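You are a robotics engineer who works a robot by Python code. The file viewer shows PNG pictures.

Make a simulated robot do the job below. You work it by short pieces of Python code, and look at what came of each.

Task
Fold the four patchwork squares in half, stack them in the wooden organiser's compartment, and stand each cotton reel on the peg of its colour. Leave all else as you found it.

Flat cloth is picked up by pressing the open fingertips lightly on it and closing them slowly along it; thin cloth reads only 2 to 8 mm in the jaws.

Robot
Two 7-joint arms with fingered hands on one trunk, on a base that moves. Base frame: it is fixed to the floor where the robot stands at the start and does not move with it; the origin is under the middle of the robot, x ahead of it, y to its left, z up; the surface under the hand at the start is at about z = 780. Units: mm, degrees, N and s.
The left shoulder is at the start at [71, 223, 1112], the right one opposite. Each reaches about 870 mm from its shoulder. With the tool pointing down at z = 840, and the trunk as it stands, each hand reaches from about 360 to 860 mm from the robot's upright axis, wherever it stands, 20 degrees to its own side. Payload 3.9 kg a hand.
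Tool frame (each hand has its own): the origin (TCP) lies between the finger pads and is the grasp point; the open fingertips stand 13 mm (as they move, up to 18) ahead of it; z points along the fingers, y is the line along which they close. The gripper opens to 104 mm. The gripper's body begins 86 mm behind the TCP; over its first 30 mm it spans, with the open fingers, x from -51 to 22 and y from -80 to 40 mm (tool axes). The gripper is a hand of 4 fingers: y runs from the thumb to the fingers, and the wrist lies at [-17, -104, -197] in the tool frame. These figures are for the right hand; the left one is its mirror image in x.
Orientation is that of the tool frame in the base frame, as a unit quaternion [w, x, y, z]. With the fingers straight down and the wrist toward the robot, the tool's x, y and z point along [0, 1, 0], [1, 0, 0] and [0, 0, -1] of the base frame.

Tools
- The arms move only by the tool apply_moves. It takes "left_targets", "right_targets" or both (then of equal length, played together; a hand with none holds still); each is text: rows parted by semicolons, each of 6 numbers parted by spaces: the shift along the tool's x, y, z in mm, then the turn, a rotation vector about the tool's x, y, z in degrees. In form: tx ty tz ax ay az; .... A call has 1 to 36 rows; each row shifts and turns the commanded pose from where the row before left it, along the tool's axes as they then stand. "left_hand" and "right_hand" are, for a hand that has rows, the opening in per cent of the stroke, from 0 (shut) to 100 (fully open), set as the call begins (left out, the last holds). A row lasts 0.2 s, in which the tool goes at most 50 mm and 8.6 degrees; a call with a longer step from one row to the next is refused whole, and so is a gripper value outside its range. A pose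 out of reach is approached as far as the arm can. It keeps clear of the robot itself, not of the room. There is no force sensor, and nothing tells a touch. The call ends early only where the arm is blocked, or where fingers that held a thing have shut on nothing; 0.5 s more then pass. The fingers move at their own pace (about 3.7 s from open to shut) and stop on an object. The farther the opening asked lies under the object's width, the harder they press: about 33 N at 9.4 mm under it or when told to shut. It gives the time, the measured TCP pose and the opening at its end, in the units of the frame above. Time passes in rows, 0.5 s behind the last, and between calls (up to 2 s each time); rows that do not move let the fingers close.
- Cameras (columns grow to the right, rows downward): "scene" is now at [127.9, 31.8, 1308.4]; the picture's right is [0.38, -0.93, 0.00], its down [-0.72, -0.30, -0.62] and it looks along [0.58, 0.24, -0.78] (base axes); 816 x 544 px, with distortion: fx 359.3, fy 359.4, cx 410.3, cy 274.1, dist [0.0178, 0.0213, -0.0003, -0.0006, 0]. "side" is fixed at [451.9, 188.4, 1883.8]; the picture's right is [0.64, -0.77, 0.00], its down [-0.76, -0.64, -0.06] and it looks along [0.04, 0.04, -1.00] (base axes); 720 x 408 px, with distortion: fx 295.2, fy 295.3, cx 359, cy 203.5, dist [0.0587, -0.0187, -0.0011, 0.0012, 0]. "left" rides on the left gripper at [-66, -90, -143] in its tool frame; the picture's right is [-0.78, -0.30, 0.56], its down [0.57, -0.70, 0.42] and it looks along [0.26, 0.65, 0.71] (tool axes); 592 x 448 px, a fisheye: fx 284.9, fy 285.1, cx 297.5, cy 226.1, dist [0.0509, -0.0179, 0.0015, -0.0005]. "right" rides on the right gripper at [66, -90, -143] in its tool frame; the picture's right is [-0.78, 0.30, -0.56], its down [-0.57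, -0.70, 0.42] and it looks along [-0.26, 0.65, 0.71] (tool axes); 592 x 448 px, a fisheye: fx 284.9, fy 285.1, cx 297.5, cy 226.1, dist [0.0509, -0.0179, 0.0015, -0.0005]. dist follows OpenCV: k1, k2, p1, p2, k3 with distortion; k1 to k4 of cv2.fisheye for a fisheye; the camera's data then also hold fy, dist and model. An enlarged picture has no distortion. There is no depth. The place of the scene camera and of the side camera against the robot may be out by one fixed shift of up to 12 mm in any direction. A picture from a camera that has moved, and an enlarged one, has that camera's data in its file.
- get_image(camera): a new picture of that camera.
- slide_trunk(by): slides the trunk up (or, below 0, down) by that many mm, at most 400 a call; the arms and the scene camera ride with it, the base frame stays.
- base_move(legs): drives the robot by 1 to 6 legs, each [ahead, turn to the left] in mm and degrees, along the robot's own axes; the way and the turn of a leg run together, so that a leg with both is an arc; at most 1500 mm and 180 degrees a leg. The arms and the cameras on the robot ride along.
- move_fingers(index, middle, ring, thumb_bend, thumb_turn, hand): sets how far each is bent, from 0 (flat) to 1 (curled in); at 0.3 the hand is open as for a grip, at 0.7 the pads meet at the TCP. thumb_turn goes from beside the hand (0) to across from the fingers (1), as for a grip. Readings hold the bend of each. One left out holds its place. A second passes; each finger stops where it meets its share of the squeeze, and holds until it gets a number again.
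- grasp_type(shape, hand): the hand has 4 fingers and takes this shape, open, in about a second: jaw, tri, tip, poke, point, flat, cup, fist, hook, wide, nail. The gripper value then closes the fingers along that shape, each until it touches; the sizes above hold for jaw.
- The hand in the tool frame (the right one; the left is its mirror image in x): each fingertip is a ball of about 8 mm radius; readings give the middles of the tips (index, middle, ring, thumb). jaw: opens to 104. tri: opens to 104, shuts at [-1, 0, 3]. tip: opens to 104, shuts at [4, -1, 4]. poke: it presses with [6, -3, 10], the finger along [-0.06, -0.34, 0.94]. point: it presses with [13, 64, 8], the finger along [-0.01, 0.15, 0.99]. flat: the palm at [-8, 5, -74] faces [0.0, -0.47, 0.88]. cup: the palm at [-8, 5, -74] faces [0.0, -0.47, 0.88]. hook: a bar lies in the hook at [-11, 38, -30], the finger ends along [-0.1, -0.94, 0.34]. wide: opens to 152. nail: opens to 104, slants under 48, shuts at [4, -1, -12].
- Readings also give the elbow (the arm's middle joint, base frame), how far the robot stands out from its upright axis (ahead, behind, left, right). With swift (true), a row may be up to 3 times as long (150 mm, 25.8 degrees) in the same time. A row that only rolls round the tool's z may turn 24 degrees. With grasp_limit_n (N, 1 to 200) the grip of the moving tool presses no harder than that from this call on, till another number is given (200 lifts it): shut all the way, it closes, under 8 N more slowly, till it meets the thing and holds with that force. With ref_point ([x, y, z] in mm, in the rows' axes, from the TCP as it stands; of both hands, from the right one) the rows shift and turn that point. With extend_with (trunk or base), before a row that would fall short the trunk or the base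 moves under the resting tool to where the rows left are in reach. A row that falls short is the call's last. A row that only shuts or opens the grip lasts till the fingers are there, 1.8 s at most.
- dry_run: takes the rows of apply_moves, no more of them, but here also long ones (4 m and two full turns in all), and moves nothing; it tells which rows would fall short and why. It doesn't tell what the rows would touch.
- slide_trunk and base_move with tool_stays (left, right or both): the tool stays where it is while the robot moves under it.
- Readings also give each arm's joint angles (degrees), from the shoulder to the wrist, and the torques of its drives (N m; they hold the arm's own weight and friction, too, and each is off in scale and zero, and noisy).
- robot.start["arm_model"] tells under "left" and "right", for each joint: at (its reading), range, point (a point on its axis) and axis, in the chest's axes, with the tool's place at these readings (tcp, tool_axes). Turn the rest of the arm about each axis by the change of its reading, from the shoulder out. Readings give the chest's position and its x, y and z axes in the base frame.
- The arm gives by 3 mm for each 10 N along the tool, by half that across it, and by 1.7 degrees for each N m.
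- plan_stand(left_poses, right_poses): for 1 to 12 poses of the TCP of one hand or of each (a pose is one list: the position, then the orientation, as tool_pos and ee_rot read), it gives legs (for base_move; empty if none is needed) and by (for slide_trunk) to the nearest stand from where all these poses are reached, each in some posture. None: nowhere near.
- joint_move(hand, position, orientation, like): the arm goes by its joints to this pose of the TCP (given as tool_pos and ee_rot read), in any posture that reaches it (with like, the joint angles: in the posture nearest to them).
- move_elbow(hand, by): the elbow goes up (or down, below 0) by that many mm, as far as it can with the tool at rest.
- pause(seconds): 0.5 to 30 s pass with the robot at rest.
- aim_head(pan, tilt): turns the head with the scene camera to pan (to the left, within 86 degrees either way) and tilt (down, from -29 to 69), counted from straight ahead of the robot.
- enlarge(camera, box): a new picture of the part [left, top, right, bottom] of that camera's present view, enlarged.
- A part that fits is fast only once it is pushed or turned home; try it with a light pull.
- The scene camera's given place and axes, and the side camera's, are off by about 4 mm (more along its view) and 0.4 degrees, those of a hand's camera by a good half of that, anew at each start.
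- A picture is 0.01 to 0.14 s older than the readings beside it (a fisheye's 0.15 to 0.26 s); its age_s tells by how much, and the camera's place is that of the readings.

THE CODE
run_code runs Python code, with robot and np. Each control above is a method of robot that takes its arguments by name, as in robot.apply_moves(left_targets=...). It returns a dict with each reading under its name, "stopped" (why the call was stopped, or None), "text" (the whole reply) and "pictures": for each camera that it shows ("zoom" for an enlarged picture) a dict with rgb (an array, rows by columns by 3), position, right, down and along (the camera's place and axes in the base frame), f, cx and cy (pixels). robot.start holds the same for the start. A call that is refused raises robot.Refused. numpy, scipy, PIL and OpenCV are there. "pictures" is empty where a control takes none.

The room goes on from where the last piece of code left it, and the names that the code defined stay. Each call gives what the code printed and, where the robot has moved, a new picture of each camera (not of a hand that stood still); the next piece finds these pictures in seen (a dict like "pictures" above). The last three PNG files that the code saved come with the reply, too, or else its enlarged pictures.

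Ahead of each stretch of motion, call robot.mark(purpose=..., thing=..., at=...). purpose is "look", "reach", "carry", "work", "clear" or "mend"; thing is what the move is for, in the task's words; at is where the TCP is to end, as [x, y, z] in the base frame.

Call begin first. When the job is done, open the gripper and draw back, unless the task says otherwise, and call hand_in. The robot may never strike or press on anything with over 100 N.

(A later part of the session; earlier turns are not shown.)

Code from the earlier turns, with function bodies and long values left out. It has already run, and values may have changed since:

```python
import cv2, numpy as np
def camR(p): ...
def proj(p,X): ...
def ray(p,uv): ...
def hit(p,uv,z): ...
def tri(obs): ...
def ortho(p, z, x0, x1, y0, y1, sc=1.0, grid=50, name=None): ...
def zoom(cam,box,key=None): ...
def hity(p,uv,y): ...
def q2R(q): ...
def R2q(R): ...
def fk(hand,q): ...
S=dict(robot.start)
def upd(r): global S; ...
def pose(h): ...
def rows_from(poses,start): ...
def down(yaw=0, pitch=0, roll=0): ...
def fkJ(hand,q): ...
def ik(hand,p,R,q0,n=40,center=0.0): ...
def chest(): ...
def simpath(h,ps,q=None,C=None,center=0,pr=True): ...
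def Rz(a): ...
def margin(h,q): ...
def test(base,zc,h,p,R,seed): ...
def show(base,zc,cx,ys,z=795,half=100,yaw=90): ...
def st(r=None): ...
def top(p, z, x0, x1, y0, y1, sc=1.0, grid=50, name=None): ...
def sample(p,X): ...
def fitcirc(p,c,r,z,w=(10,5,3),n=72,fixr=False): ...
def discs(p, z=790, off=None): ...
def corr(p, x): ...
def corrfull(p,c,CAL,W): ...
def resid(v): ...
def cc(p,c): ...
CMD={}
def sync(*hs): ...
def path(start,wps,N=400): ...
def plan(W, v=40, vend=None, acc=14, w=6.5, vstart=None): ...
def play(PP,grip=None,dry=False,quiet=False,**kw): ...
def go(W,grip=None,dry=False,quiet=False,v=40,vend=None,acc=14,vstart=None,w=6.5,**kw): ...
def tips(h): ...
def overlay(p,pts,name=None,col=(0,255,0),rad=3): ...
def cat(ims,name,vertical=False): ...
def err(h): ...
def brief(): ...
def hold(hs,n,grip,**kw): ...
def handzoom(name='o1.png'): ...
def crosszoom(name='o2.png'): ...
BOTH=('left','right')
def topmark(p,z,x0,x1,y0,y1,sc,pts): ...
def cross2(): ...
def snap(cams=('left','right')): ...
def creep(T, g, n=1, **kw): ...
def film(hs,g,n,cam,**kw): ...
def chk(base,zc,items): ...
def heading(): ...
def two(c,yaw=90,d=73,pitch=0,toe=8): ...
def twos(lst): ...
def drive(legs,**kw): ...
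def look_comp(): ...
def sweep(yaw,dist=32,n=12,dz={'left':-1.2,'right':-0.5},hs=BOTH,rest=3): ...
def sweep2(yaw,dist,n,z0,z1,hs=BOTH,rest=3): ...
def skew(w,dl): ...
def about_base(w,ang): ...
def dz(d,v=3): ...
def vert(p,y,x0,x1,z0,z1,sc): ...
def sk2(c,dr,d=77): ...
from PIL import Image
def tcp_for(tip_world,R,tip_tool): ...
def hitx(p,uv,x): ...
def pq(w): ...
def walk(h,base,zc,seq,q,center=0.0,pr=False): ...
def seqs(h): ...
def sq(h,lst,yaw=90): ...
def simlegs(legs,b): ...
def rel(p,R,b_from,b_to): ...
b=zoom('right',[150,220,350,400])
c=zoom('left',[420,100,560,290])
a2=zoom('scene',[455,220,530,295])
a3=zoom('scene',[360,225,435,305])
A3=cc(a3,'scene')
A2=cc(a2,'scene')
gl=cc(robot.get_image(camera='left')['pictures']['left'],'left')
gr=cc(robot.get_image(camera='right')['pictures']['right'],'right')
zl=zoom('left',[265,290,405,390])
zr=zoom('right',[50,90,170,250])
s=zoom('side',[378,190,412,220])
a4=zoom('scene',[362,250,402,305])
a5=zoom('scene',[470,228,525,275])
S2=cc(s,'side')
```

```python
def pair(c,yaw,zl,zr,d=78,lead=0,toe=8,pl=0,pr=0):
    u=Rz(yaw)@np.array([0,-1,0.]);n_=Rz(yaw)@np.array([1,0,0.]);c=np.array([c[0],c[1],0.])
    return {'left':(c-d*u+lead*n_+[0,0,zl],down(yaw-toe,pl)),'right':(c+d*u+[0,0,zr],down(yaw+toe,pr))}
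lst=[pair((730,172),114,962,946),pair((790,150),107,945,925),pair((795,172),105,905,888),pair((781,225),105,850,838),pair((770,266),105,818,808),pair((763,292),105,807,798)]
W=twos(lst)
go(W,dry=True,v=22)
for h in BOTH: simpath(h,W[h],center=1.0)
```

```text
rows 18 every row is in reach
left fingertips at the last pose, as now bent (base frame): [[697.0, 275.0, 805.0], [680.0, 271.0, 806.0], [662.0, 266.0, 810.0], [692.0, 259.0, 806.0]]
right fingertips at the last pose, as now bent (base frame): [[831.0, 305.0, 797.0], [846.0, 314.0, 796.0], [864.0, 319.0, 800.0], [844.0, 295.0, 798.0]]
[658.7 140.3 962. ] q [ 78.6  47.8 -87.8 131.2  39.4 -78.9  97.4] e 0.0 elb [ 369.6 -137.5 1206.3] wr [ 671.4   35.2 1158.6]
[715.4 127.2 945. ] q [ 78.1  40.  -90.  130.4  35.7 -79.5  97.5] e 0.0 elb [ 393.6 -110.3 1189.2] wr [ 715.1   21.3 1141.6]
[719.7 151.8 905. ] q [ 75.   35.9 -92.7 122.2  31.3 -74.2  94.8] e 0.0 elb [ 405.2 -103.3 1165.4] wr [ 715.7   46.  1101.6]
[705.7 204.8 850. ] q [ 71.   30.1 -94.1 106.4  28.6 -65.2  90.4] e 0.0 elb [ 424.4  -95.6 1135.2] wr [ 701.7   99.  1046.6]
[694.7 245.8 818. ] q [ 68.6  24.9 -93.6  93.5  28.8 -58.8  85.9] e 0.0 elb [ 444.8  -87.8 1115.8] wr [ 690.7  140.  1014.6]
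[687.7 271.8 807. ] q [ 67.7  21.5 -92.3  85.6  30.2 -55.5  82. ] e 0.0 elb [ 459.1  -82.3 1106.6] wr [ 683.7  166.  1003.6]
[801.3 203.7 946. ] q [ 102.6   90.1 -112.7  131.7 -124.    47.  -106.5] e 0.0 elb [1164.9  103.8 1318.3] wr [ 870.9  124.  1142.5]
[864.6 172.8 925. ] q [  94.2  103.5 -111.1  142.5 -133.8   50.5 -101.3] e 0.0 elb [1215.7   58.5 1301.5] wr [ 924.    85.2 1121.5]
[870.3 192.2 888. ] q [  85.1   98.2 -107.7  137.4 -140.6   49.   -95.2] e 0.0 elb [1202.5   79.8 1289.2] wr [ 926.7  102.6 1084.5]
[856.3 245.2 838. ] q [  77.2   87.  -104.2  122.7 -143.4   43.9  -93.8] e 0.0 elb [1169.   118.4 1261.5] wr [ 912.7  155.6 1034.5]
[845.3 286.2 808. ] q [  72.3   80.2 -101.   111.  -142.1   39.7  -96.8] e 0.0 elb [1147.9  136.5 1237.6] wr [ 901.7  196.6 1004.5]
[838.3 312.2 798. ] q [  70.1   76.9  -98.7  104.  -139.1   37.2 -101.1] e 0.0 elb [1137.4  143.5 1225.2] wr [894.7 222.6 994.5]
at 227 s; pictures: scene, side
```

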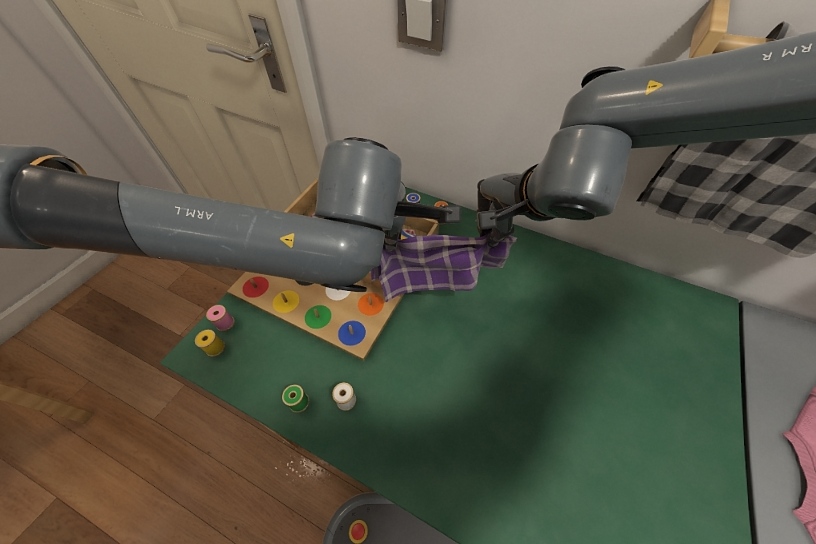

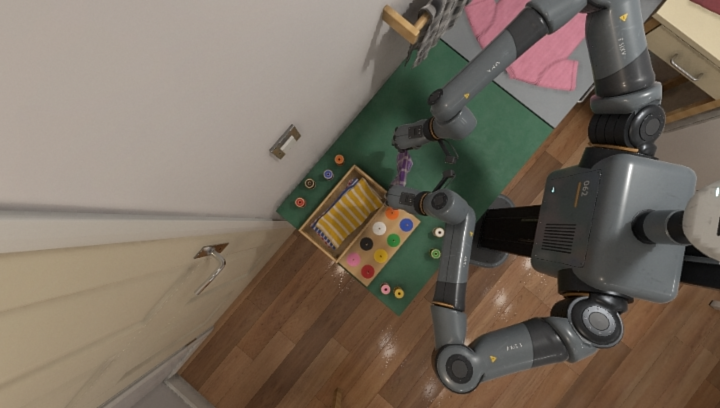

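```python
robot.mark(purpose='mend',thing='purple patchwork square',at=[830,330,798])
lst=[pair((726,184),114,962,946),pair((778,168),107,945,925),pair((785,190),105,905,888),pair((772,242),105,850,838),pair((762,283),105,818,808),pair((755,309),105,808,799)]
go(twos(lst),v=22,vend=5);brief()
b=zoom('right',[0,90,370,448]);c=zoom('left',[250,90,592,448])
cat([Image.fromarray(b['rgb']),Image.fromarray(c['rgb'])],'o1.png')
s=zoom('side',[355,95,455,195]);top(cc(s,'side'),783,590,930,110,400,2.6,name='o2.png')
a=zoom('scene',[390,195,570,345]);Image.fromarray(a['rgb']).save('o3.png')
```

```text
t 230.6 stopped None base [839.2, -288.2, 117.3] chest [839.2, -288.8, 1203.5]
  left [683.1, 287.0, 810.0] z [0.0, -0.0, -1.0] yaw 97.0 w 0.0 elb [465.9, -68.0, 1130.0] q [73.2, 20.3, -97.0, 82.3, 35.2, -51.3, 84.1]
  right [829.9, 325.6, 800.9] z [0.0, 0.0, -1.0] yaw 113.1 w 0.0 elb [1092.1, 159.9, 1263.0] q [87.3, 70.1, -119.1, 100.4, -138.0, 31.4, -90.6]
  err left [ 3.4 -1.8  2. ] tips [[-7.4, 4.6, 5.7], [11.2, 2.5, 4.5], [28.8, 0.3, 0.3], [0.6, -10.3, 4.0]]
  err right [-0.4 -3.6  1.9] tips [[7.4, -0.1, 3.5], [-11.2, 1.7, 5.4], [-28.5, -0.1, 0.0], [-2.3, -14.3, 1.5]]
left cmd [679.7 288.8 808. ] err [ 3.4 -1.8  2. ] w 0.0 bend [0.68, 0.71, 0.72, 0.7, 1.0] tq [16.38, 3.4, 8.76, 1.07, -1.21, 0.06, 0.01] tipz [5.7, 4.5, 0.3, 4.0]
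right cmd [830.3 329.2 799. ] err [-0.4 -3.6  1.9] w 0.0 bend [0.71, 0.71, 0.72, 0.65, 1.0] tq [14.55, 5.22, 6.46, -0.78, -0.11, 0.08, 0.05] tipz [3.5, 5.4, 0.0, 1.5]
at 231 s; pictures: scene, right, left, side, o1.png, o2.png, o3.png
```

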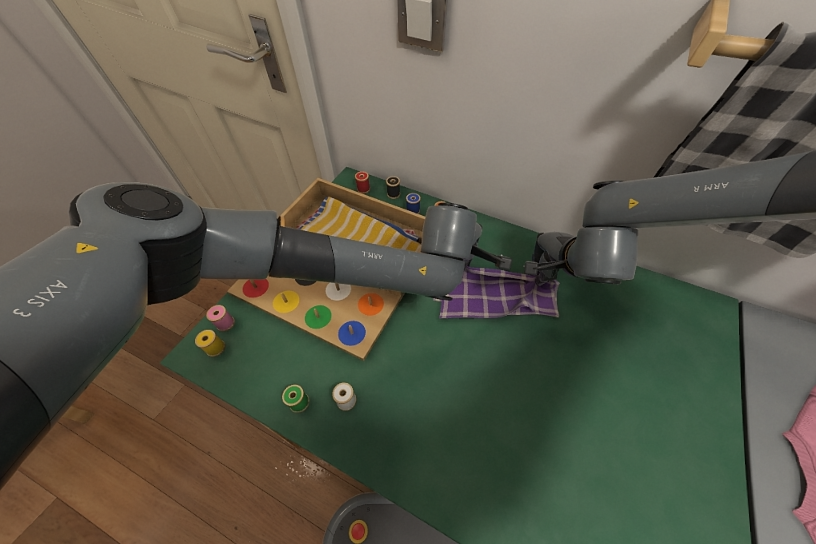

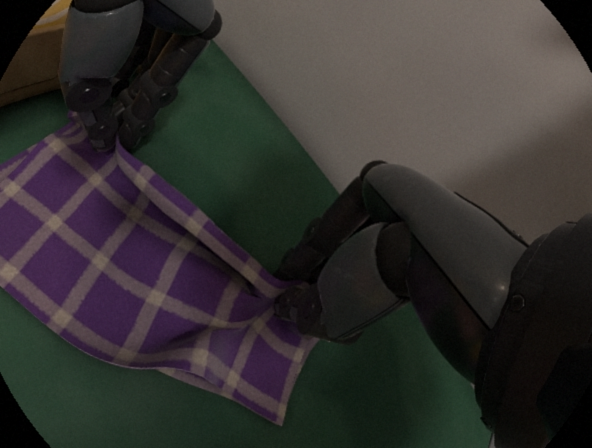

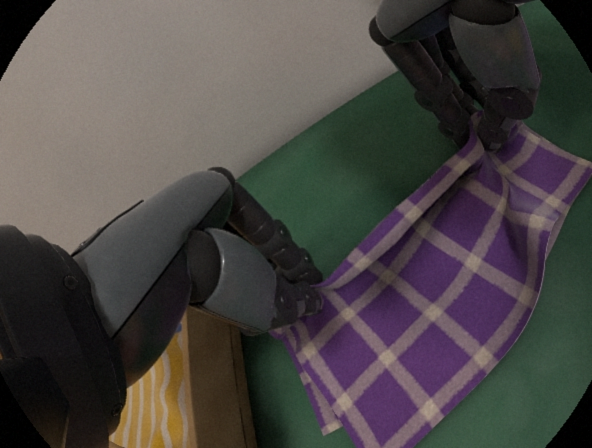

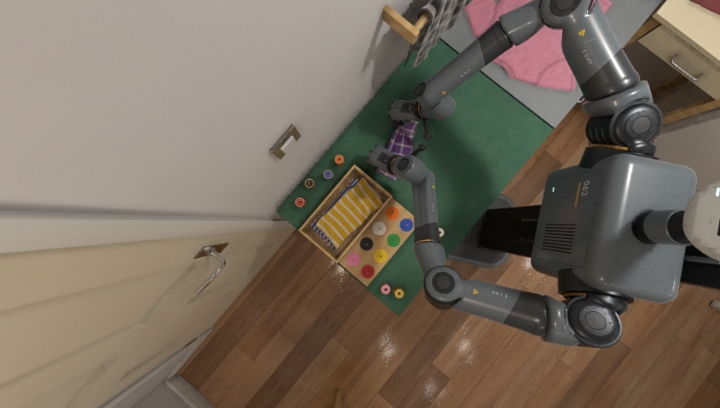

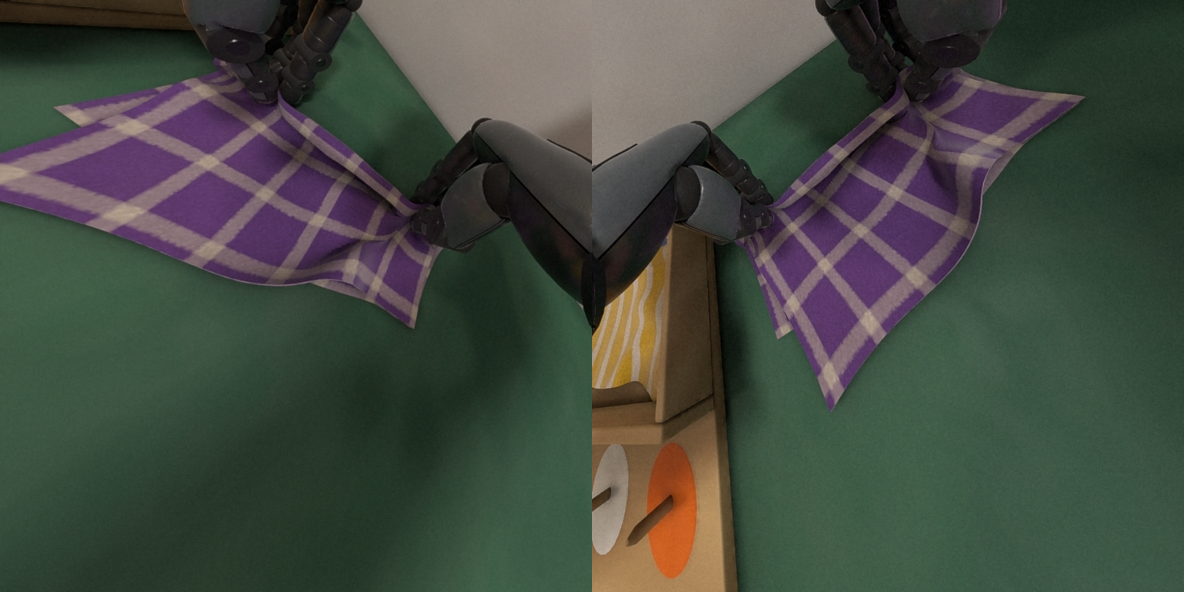

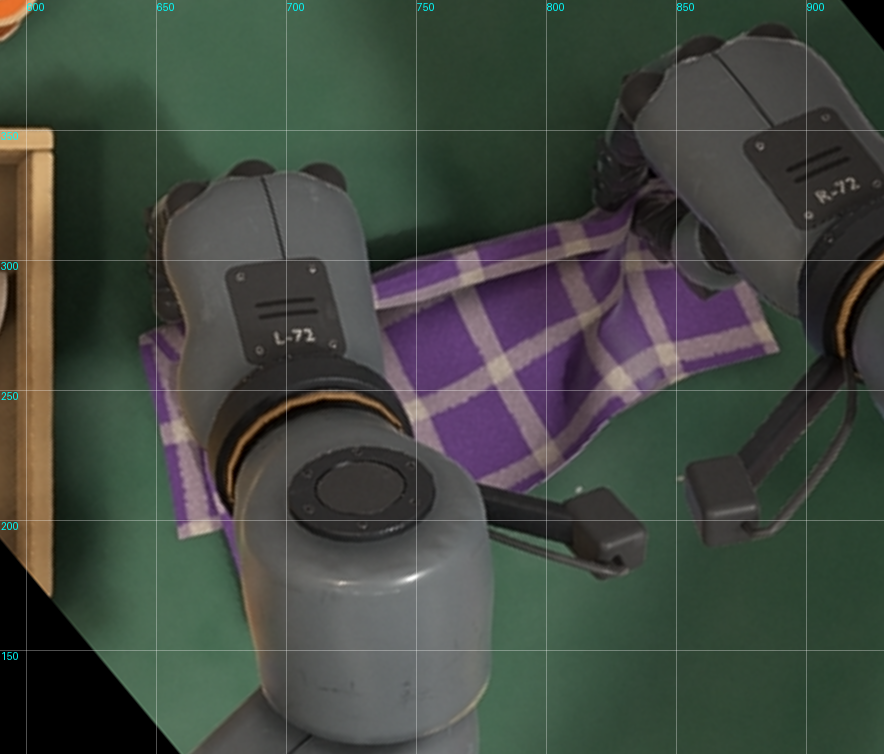

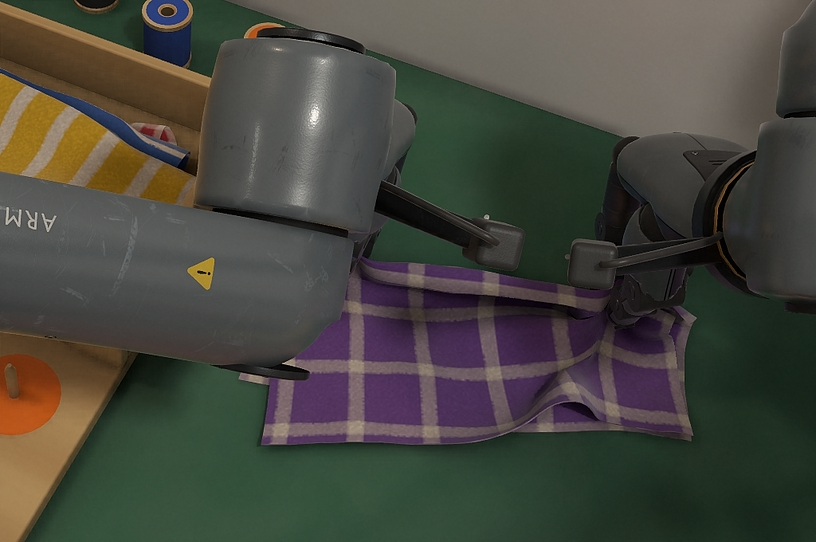

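```python
A=cc(a,'scene');B=cc(b,'right');C=cc(c,'left')
print('top-left',hit(A,(261,445),781),hit(C,(241,409),781),tri([(A,(261,445)),(C,(241,409))]))
print('low-left',hit(A,(239,381),781),hit(C,(187,338),781),hit(B,(55,107),781),tri([(A,(239,381)),(B,(55,107))]))
print('right',hit(A,(692,440),781),hit(B,(415,328),781))
top(A,782,630,910,120,350,3.2,grid=20,name='o1.png');top(C,782,630,910,120,350,3.2,grid=20,name='o2.png');top(B,782,630,910,120,350,3.2,grid=20,name='o3.png')
print(tips('left'))
```

```text
top-left [689.4 157.7 781. ] [685.3 156.  781. ] (array([688.4, 156.7, 784.3]), array([1.6, 1.6]))
low-left [662.7 188.2 781. ] [659.  192.3 781. ] [663.2 191.6 781. ] (array([661.5, 190.7, 777.9]), array([0.8, 0.8]))
right [891.9 262.6 781. ] [895.4 266.3 781. ]
[[689.9 292.4 804.3]
 [671.7 288.1 805.5]
 [654.5 283.8 809.6]
 [683.8 276.7 806. ]]
at 231 s; pictures: o1.png, o2.png, o3.png
```

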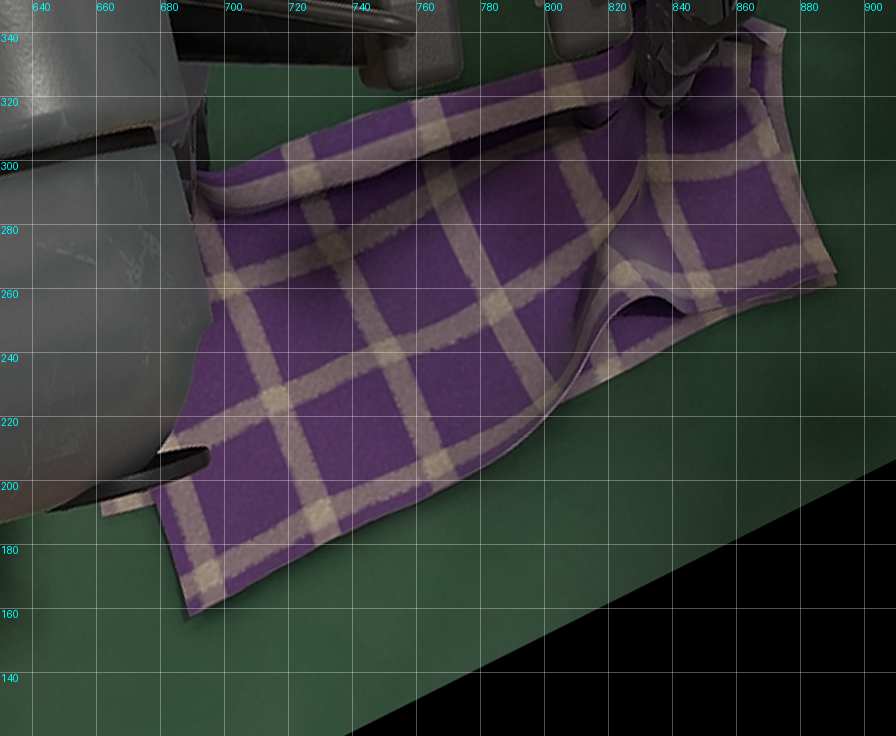

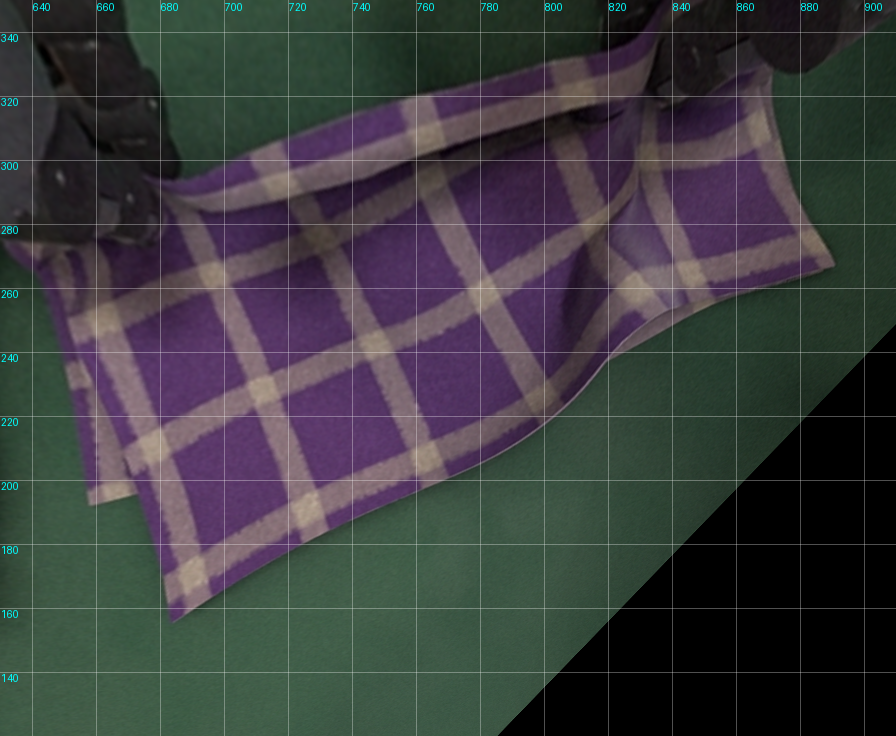

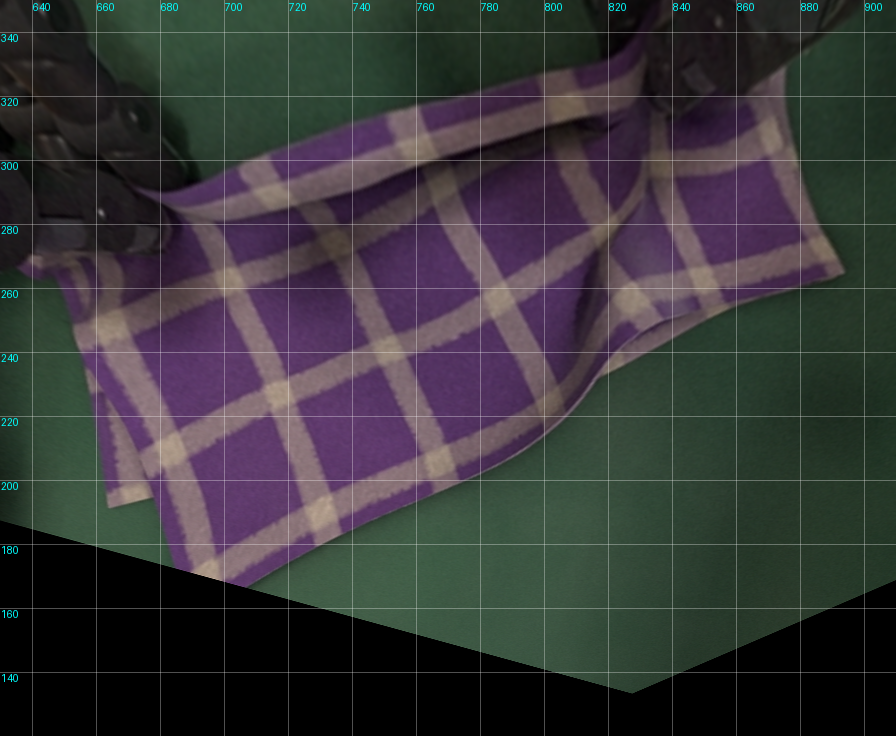

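```python
robot.mark(purpose='mend',thing='purple patchwork square',at=[703,201,798])
p0=pose('left')[0]
PP=[(np.array([682,288.8,808.]),down(97)),(np.array([682.5,288.8,809.]),down(97)),(np.array([683,288.5,812.]),down(97)),(np.array([683,288,818.]),down(97.5))]
CMD_=CMD['left'];CMD['left']=PP[-1]
rest=plan({'left':[(np.array([686,275,830.]),down(99,1)),(np.array([698,222,824.]),down(105,2)),(np.array([703,201,804.]),down(108,2.5))]},v=20,vend=3,vstart=8)['left']
CMD['left']=CMD_
play({'left':PP+rest},grip=25);brief()
b=zoom('right',[0,120,200,330]);c=zoom('left',[230,200,430,400])
cat([Image.fromarray(b['rgb']),Image.fromarray(c['rgb'])],'o1.png')
top(cc(b,'right'),782,640,800,130,310,4,grid=20,name='o2.png')
a=zoom('scene',[400,230,570,350]);Image.fromarray(a['rgb']).save('o3.png');print(tips('left'))
```

```text
t 233.2 stopped None base [839.2, -288.2, 117.3] chest [839.2, -289.0, 1203.3]
  left [705.9, 198.5, 806.4] z [-0.01, 0.04, -1.0] yaw 107.7 w 27.2 elb [443.1, -91.1, 1110.0] q [67.8, 24.9, -98.9, 101.4, 21.4, -70.6, 104.3]
  right [830.0, 325.3, 801.3] z [-0.0, 0.0, -1.0] yaw 113.1 w 0.0 elb [1092.1, 159.9, 1263.0] q [87.3, 70.2, -119.0, 100.6, -138.3, 31.5, -90.5]
  err left [ 2.9 -2.5  2.4] tips [[-8.7, 21.2, 3.8], [10.7, 21.3, 3.9], [30.9, 20.6, 1.0], [-0.5, -21.7, 2.8]]
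left cmd [703. 201. 804.] err [ 2.9 -2.5  2.4] w 27.2 bend [0.6, 0.6, 0.6, 0.6, 1.0] tq [14.38, 2.42, 8.72, 2.52, -1.23, -0.03, -0.08] tipz [3.8, 3.9, 1.0, 2.8]
right cmd [830.3 329.2 799. ] err [-0.3 -3.9  2.3] w 0.0 bend [0.71, 0.71, 0.72, 0.65, 1.0] tq [14.61, 5.04, 6.16, -1.45, 0.02, -0.14, 0.08] tipz [3.5, 5.4, 0.0, 1.5]
[[707.7 221.5 803.6]
 [689.2 215.7 803.4]
 [670.2 208.7 806.2]
 [712.9 178.1 802.6]]
at 233 s; pictures: scene, left, side, o1.png, o2.png, o3.png
```

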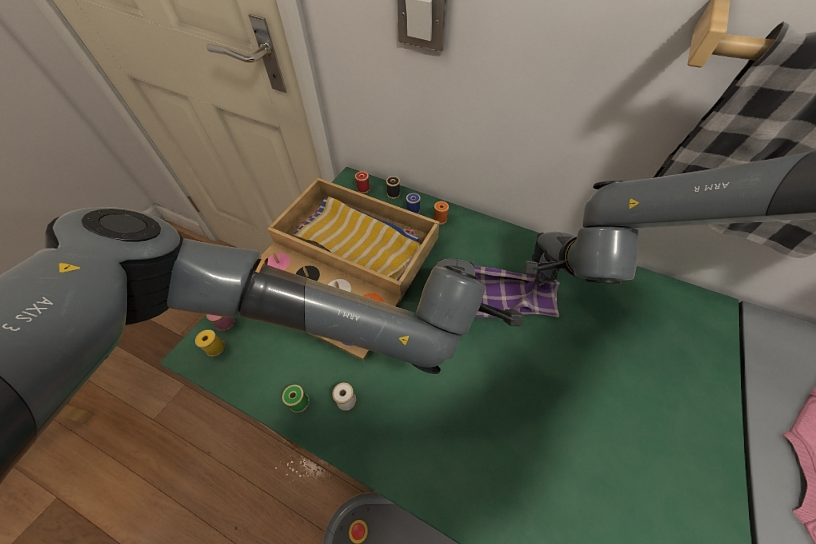

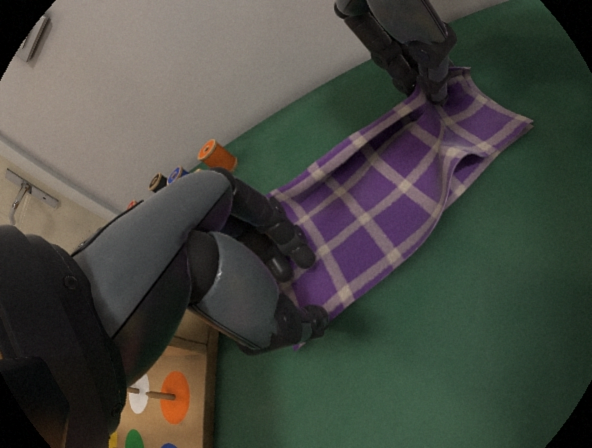

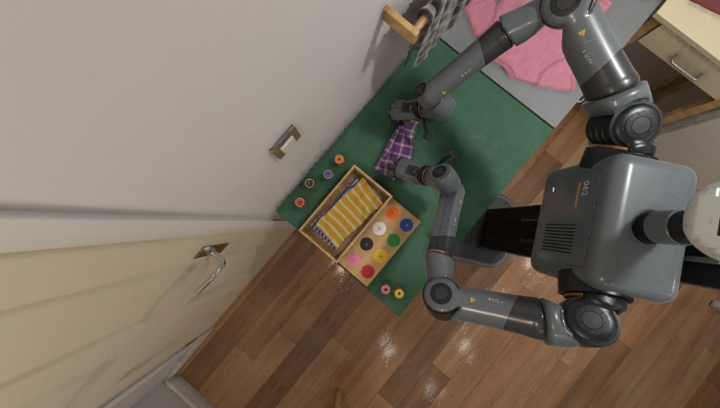

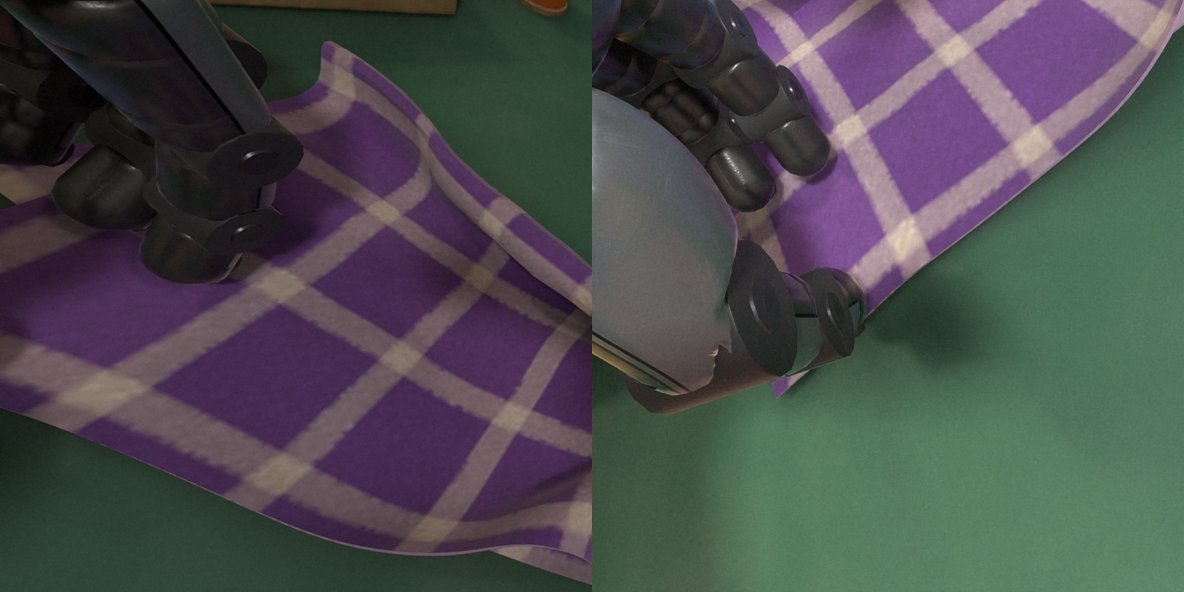

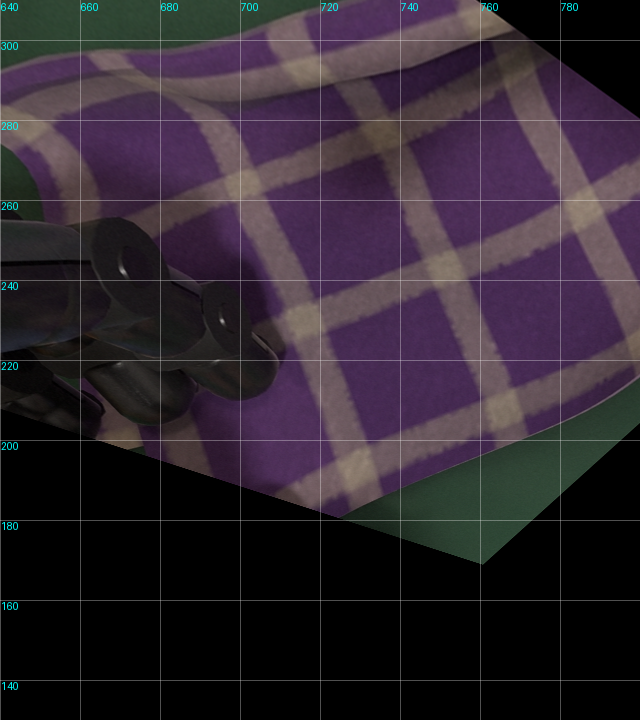

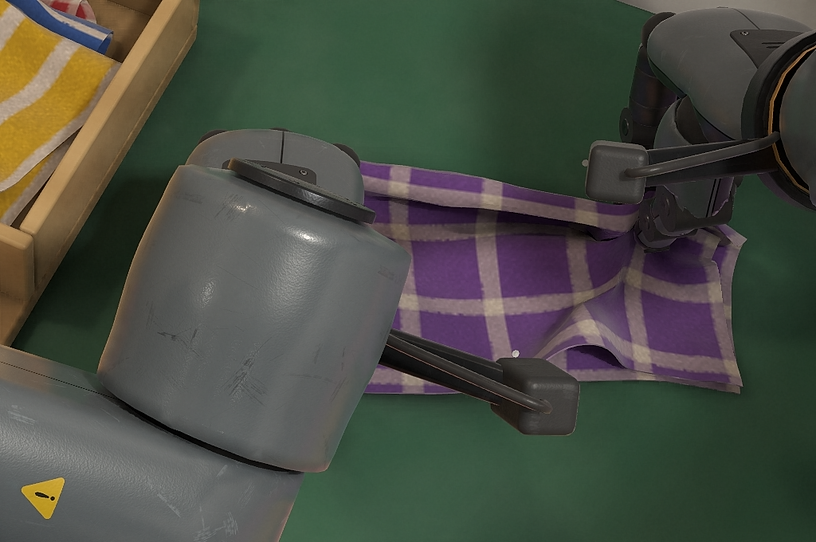

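```python
go({'left':[(np.array([703.4,199.5,797.5]),down(108,3))]},v=3,vend=2,quiet=True);brief();print(pose('left')[0],S['left_fingertips'])
c=zoom('left',[265,235,365,355]);b=zoom('right',[20,190,120,290])
cat([Image.fromarray(b['rgb']),Image.fromarray(c['rgb'])],'o1.png')
```

```text
left cmd [703.4 199.5 797.5] err [ 2.8 -2.3  2.1] w 27.2 bend [0.6, 0.6, 0.6, 0.6, 1.0] tq [14.11, 2.16, 8.43, 2.64, -1.42, -0.07, 0.0] tipz [3.8, 3.9, 1.0, 2.8]
right cmd [830.3 329.2 799. ] err [-0.3 -3.9  2.3] w 0.0 bend [0.71, 0.71, 0.72, 0.65, 1.0] tq [15.04, 4.32, 5.94, -1.27, -0.02, -0.09, 0.03] tipz [3.5, 5.4, 0.0, 1.5]
[706.2 197.2 799.6] [[-8.7, 21.2, 3.8], [10.7, 21.3, 3.9], [30.9, 20.6, 1.0], [-0.5, -21.7, 2.8]]
at 234 s; pictures: scene, left, side, o1.png
```

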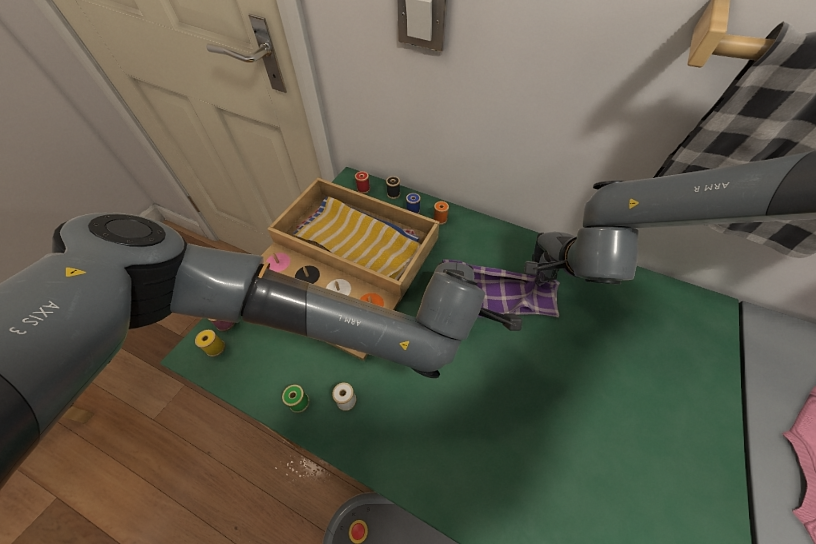

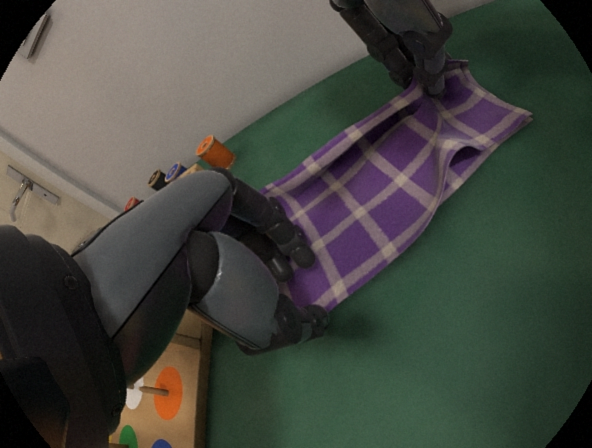

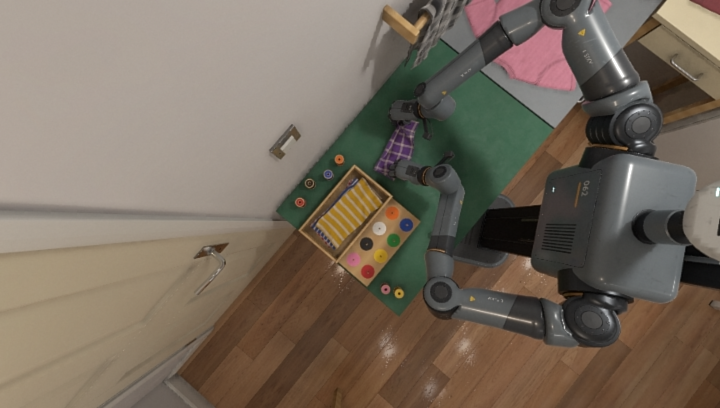

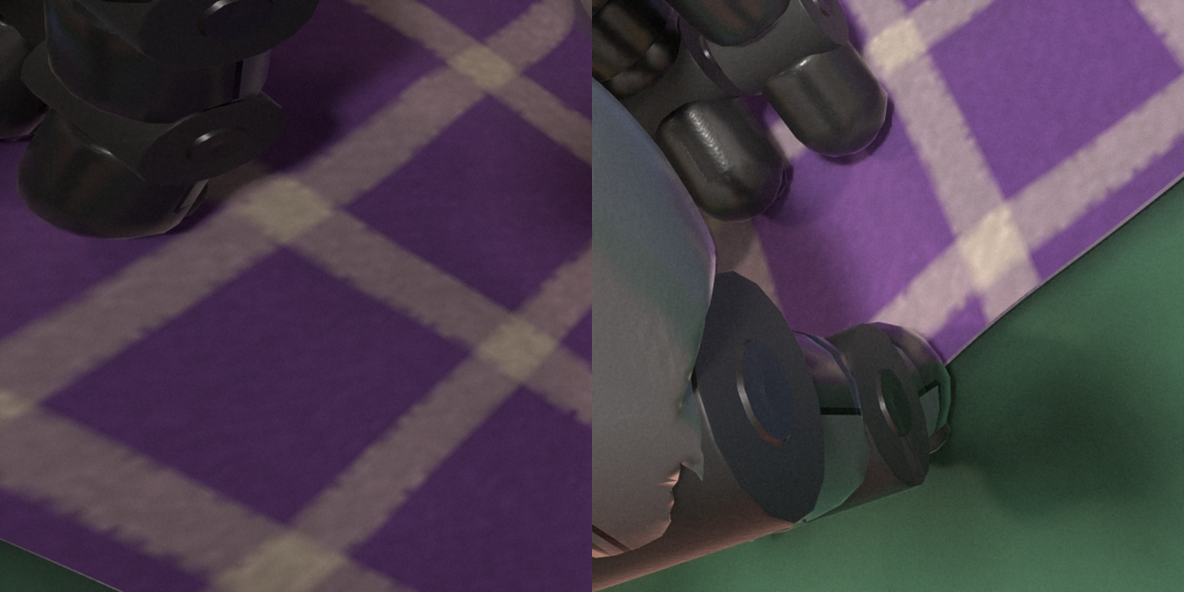

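```python
go({'left':[(np.array([702.4,202.8,797.0]),down(108,3)),(np.array([702.4,202.8,794.3]),down(108,3))]},v=3,vend=2,quiet=True);brief();print(pose('left')[0],S['left_fingertips'])
c=zoom('left',[265,235,365,355]);b=zoom('right',[20,190,120,290])
cat([Image.fromarray(b['rgb']),Image.fromarray(c['rgb'])],'o1.png')
```

```text
left cmd [702.4 202.8 794.3] err [ 3.3 -2.5  4.4] w 27.2 bend [0.6, 0.6, 0.6, 0.59, 1.0] tq [12.59, 1.53, 7.16, 1.46, -0.79, -0.04, -0.11] tipz [3.8, 3.9, 1.0, 2.8]
right cmd [830.3 329.2 799. ] err [-0.3 -4.4  2.8] w 0.0 bend [0.71, 0.71, 0.72, 0.65, 1.0] tq [14.44, 4.62, 6.37, -1.5, -0.03, -0.07, 0.09] tipz [3.5, 5.4, 0.0, 1.5]
[705.7 200.3 798.7] [[-8.7, 21.2, 3.8], [10.7, 21.3, 3.9], [30.9, 20.6, 1.0], [-0.5, -21.7, 2.8]]
at 235 s; pictures: scene, left, side, o1.png
```

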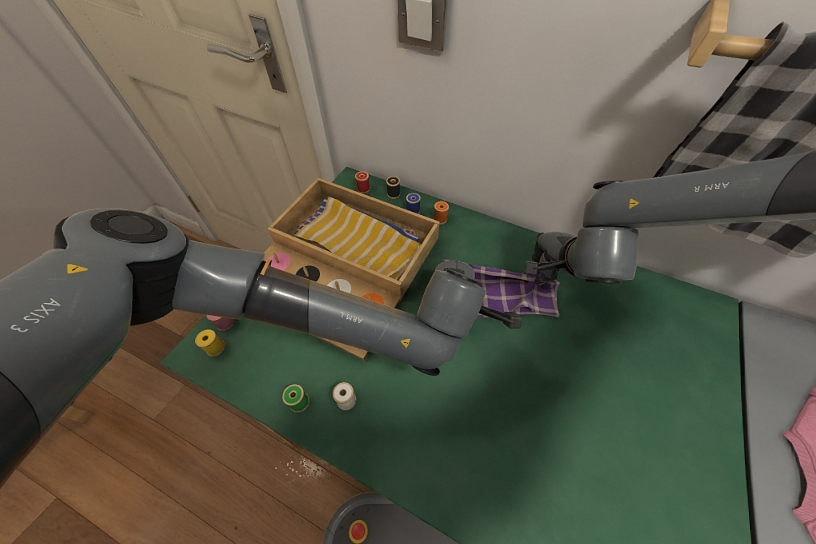

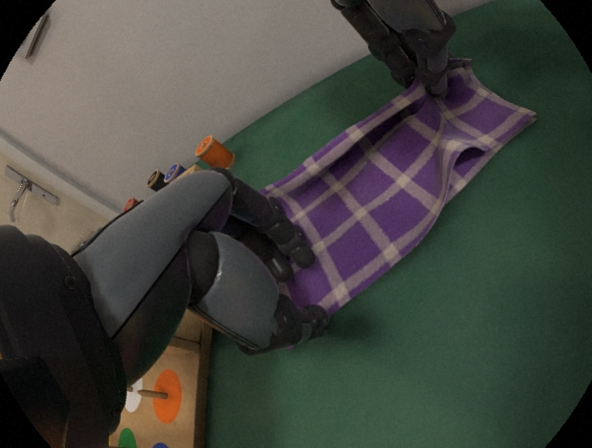

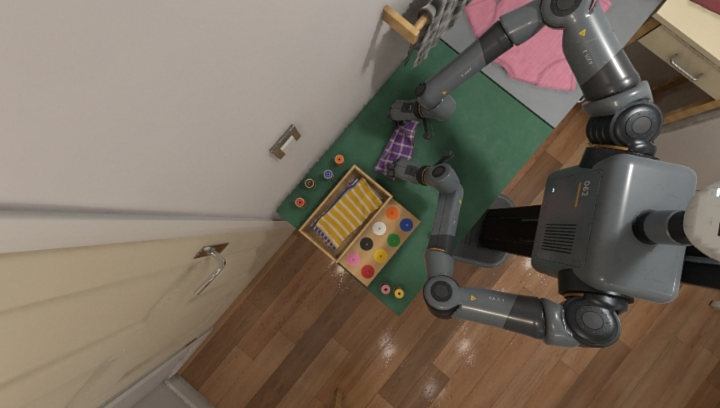

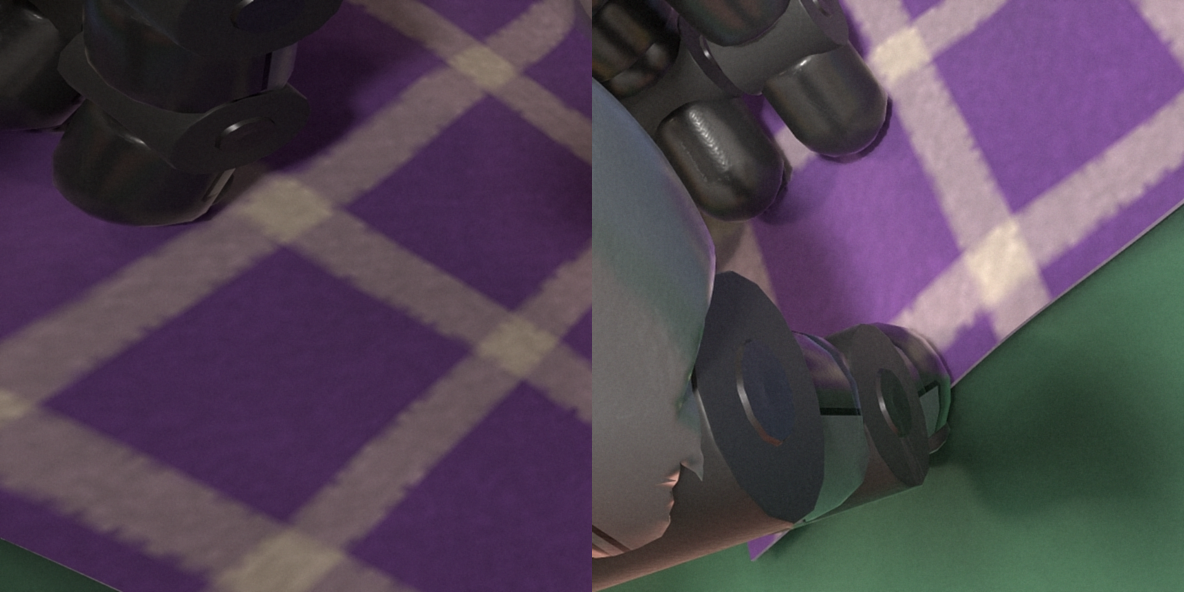

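```python
n_=Rz(108)@np.array([1,0,0.]);p0=CMD['left'][0]
PP=[(p0+n_*11.5*min(1,k/5)+[0,0,z],down(108,3)) for k,z in zip(range(1,9),[0.6,0.6,0.6,0.8,1.2,1.8,1.8,1.8])]
play({'left':PP},grip=0,quiet=True);brief();print(pose('left')[0],S['left_fingertips'])
c=zoom('left',[255,225,385,375]);b=zoom('right',[0,170,160,330])
cat([Image.fromarray(b['rgb']),Image.fromarray(c['rgb'])],'o1.png')
s=zoom('side',[365,135,425,195]);top(cc(s,'side'),783,620,780,140,310,4,grid=20,name='o2.png')
```

```text
left cmd [698.8 213.7 796.1] err [ 3.3 -2.2  2.2] w 0.0 bend [0.71, 0.72, 0.72, 0.7, 1.0] tq [14.12, 1.55, 8.11, 2.16, -1.2, -0.19, 0.02] tipz [3.7, 4.2, 1.2, 2.1]
right cmd [830.3 329.2 799. ] err [-0.3 -4.   2.4] w 0.0 bend [0.71, 0.71, 0.72, 0.65, 1.0] tq [14.94, 4.37, 6.34, -1.36, -0.06, 0.01, -0.01] tipz [3.5, 5.4, 0.0, 1.5]
[702.1 211.5 798.3] [[-7.2, 1.2, 3.7], [10.6, 0.0, 4.2], [29.0, 1.1, 1.2], [1.2, -3.8, 2.1]]
at 237 s; pictures: scene, left, side, o1.png, o2.png
```

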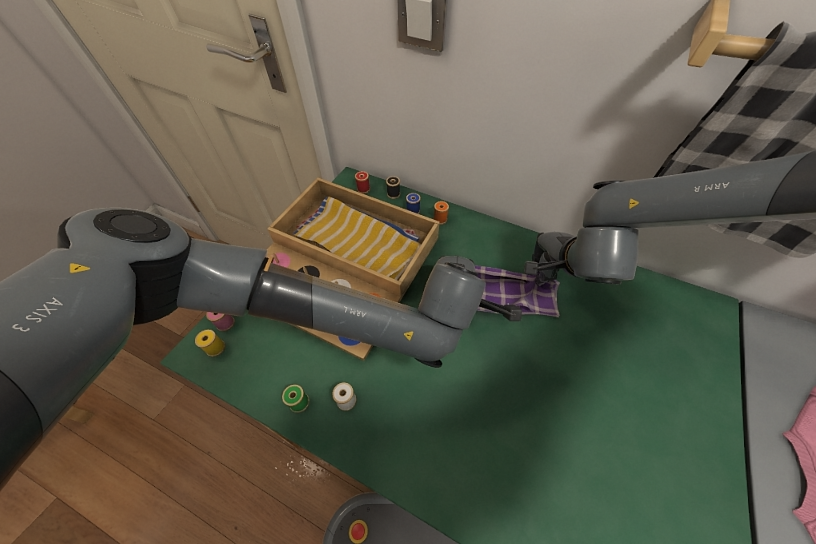

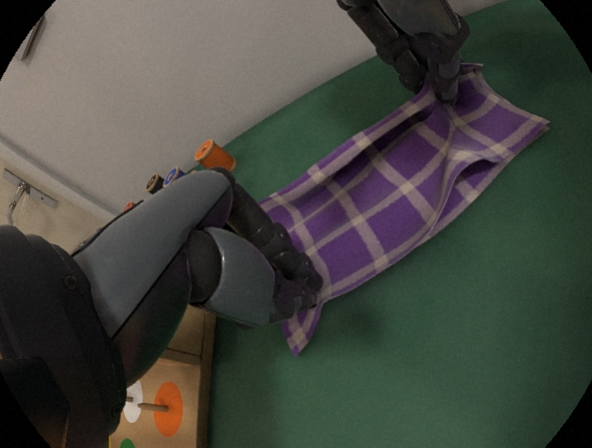

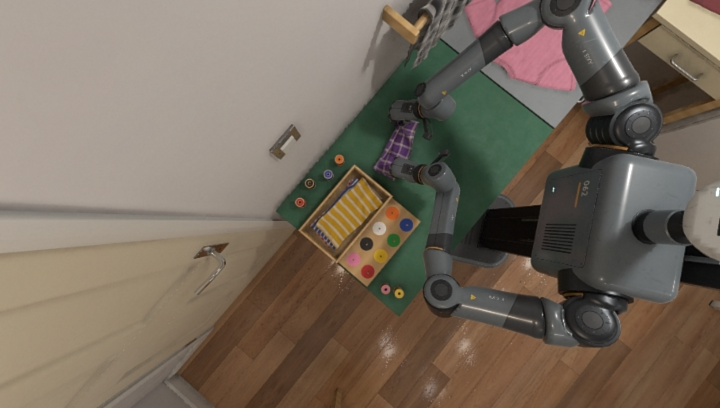

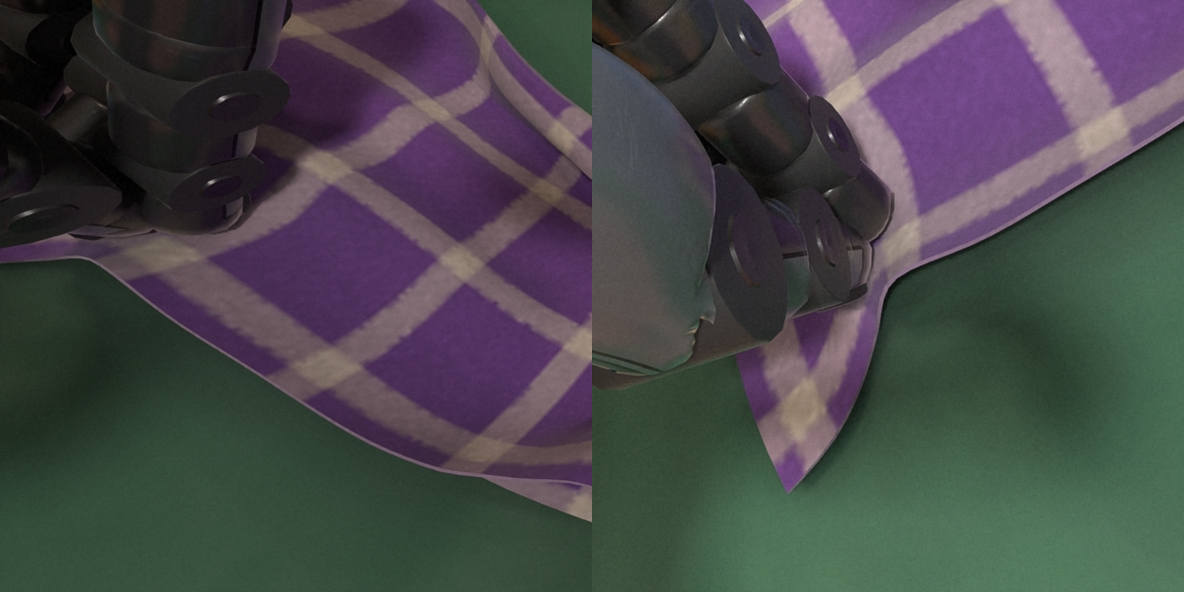

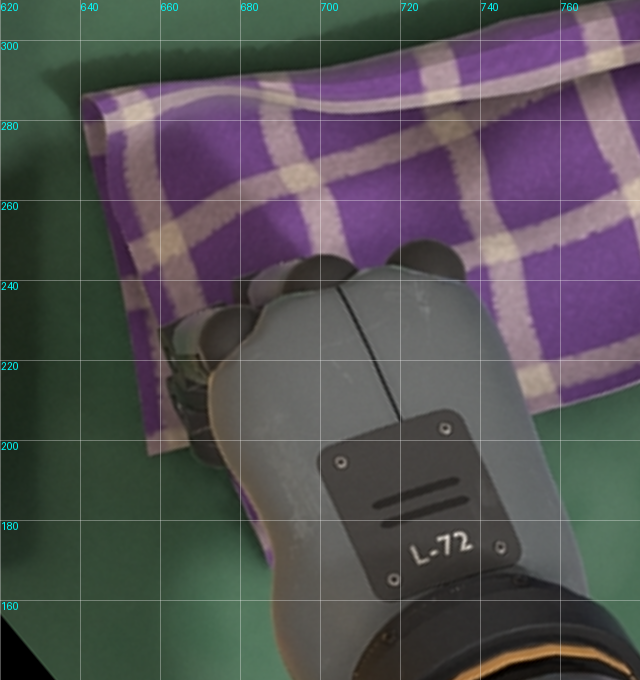

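```python
p0=CMD['left'][0];t=np.array([691.,198.5,799.5])
PP=[(p0+[0,0,3],down(108,2.5)),(p0+[0,0,7],down(108,2)),(p0+(t-p0)*[.3,.3,0]+[0,0,10],down(108,1.5)),(p0+(t-p0)*[.7,.7,0]+[0,0,10],down(108,1)),(t+[0,0,4],down(108,1)),(t+[0,0,1],down(108,1)),(t,down(108,1))]
play({'left':PP},grip=27,quiet=True);brief();print(tips('left'))
c=zoom('left',[250,215,390,385]);b=zoom('right',[0,170,160,330])
cat([Image.fromarray(b['rgb']),Image.fromarray(c['rgb'])],'o1.png')
s=zoom('side',[365,135,425,195]);top(cc(s,'side'),783,620,780,140,310,4,grid=20,name='o2.png')
```

```text
left cmd [691.  198.5 799.5] err [ 3.3 -2.   2.5] w 27.2 bend [0.59, 0.59, 0.59, 0.59, 1.0] tq [14.25, 1.59, 8.36, 2.48, -1.29, -0.05, -0.07] tipz [4.9, 3.7, -0.4, 2.2]
right cmd [830.3 329.2 799. ] err [-0.5 -3.8  2.4] w 0.0 bend [0.71, 0.71, 0.72, 0.65, 1.0] tq [15.15, 4.37, 6.18, -1.4, -0.01, -0.02, 0.03] tipz [3.5, 5.4, 0.0, 1.5]
[[696.1 219.1 797.4]
 [676.4 213.8 798.6]
 [658.1 208.3 802.7]
 [701.7 174.4 799.4]]
at 239 s; pictures: scene, left, side, o1.png, o2.png
```

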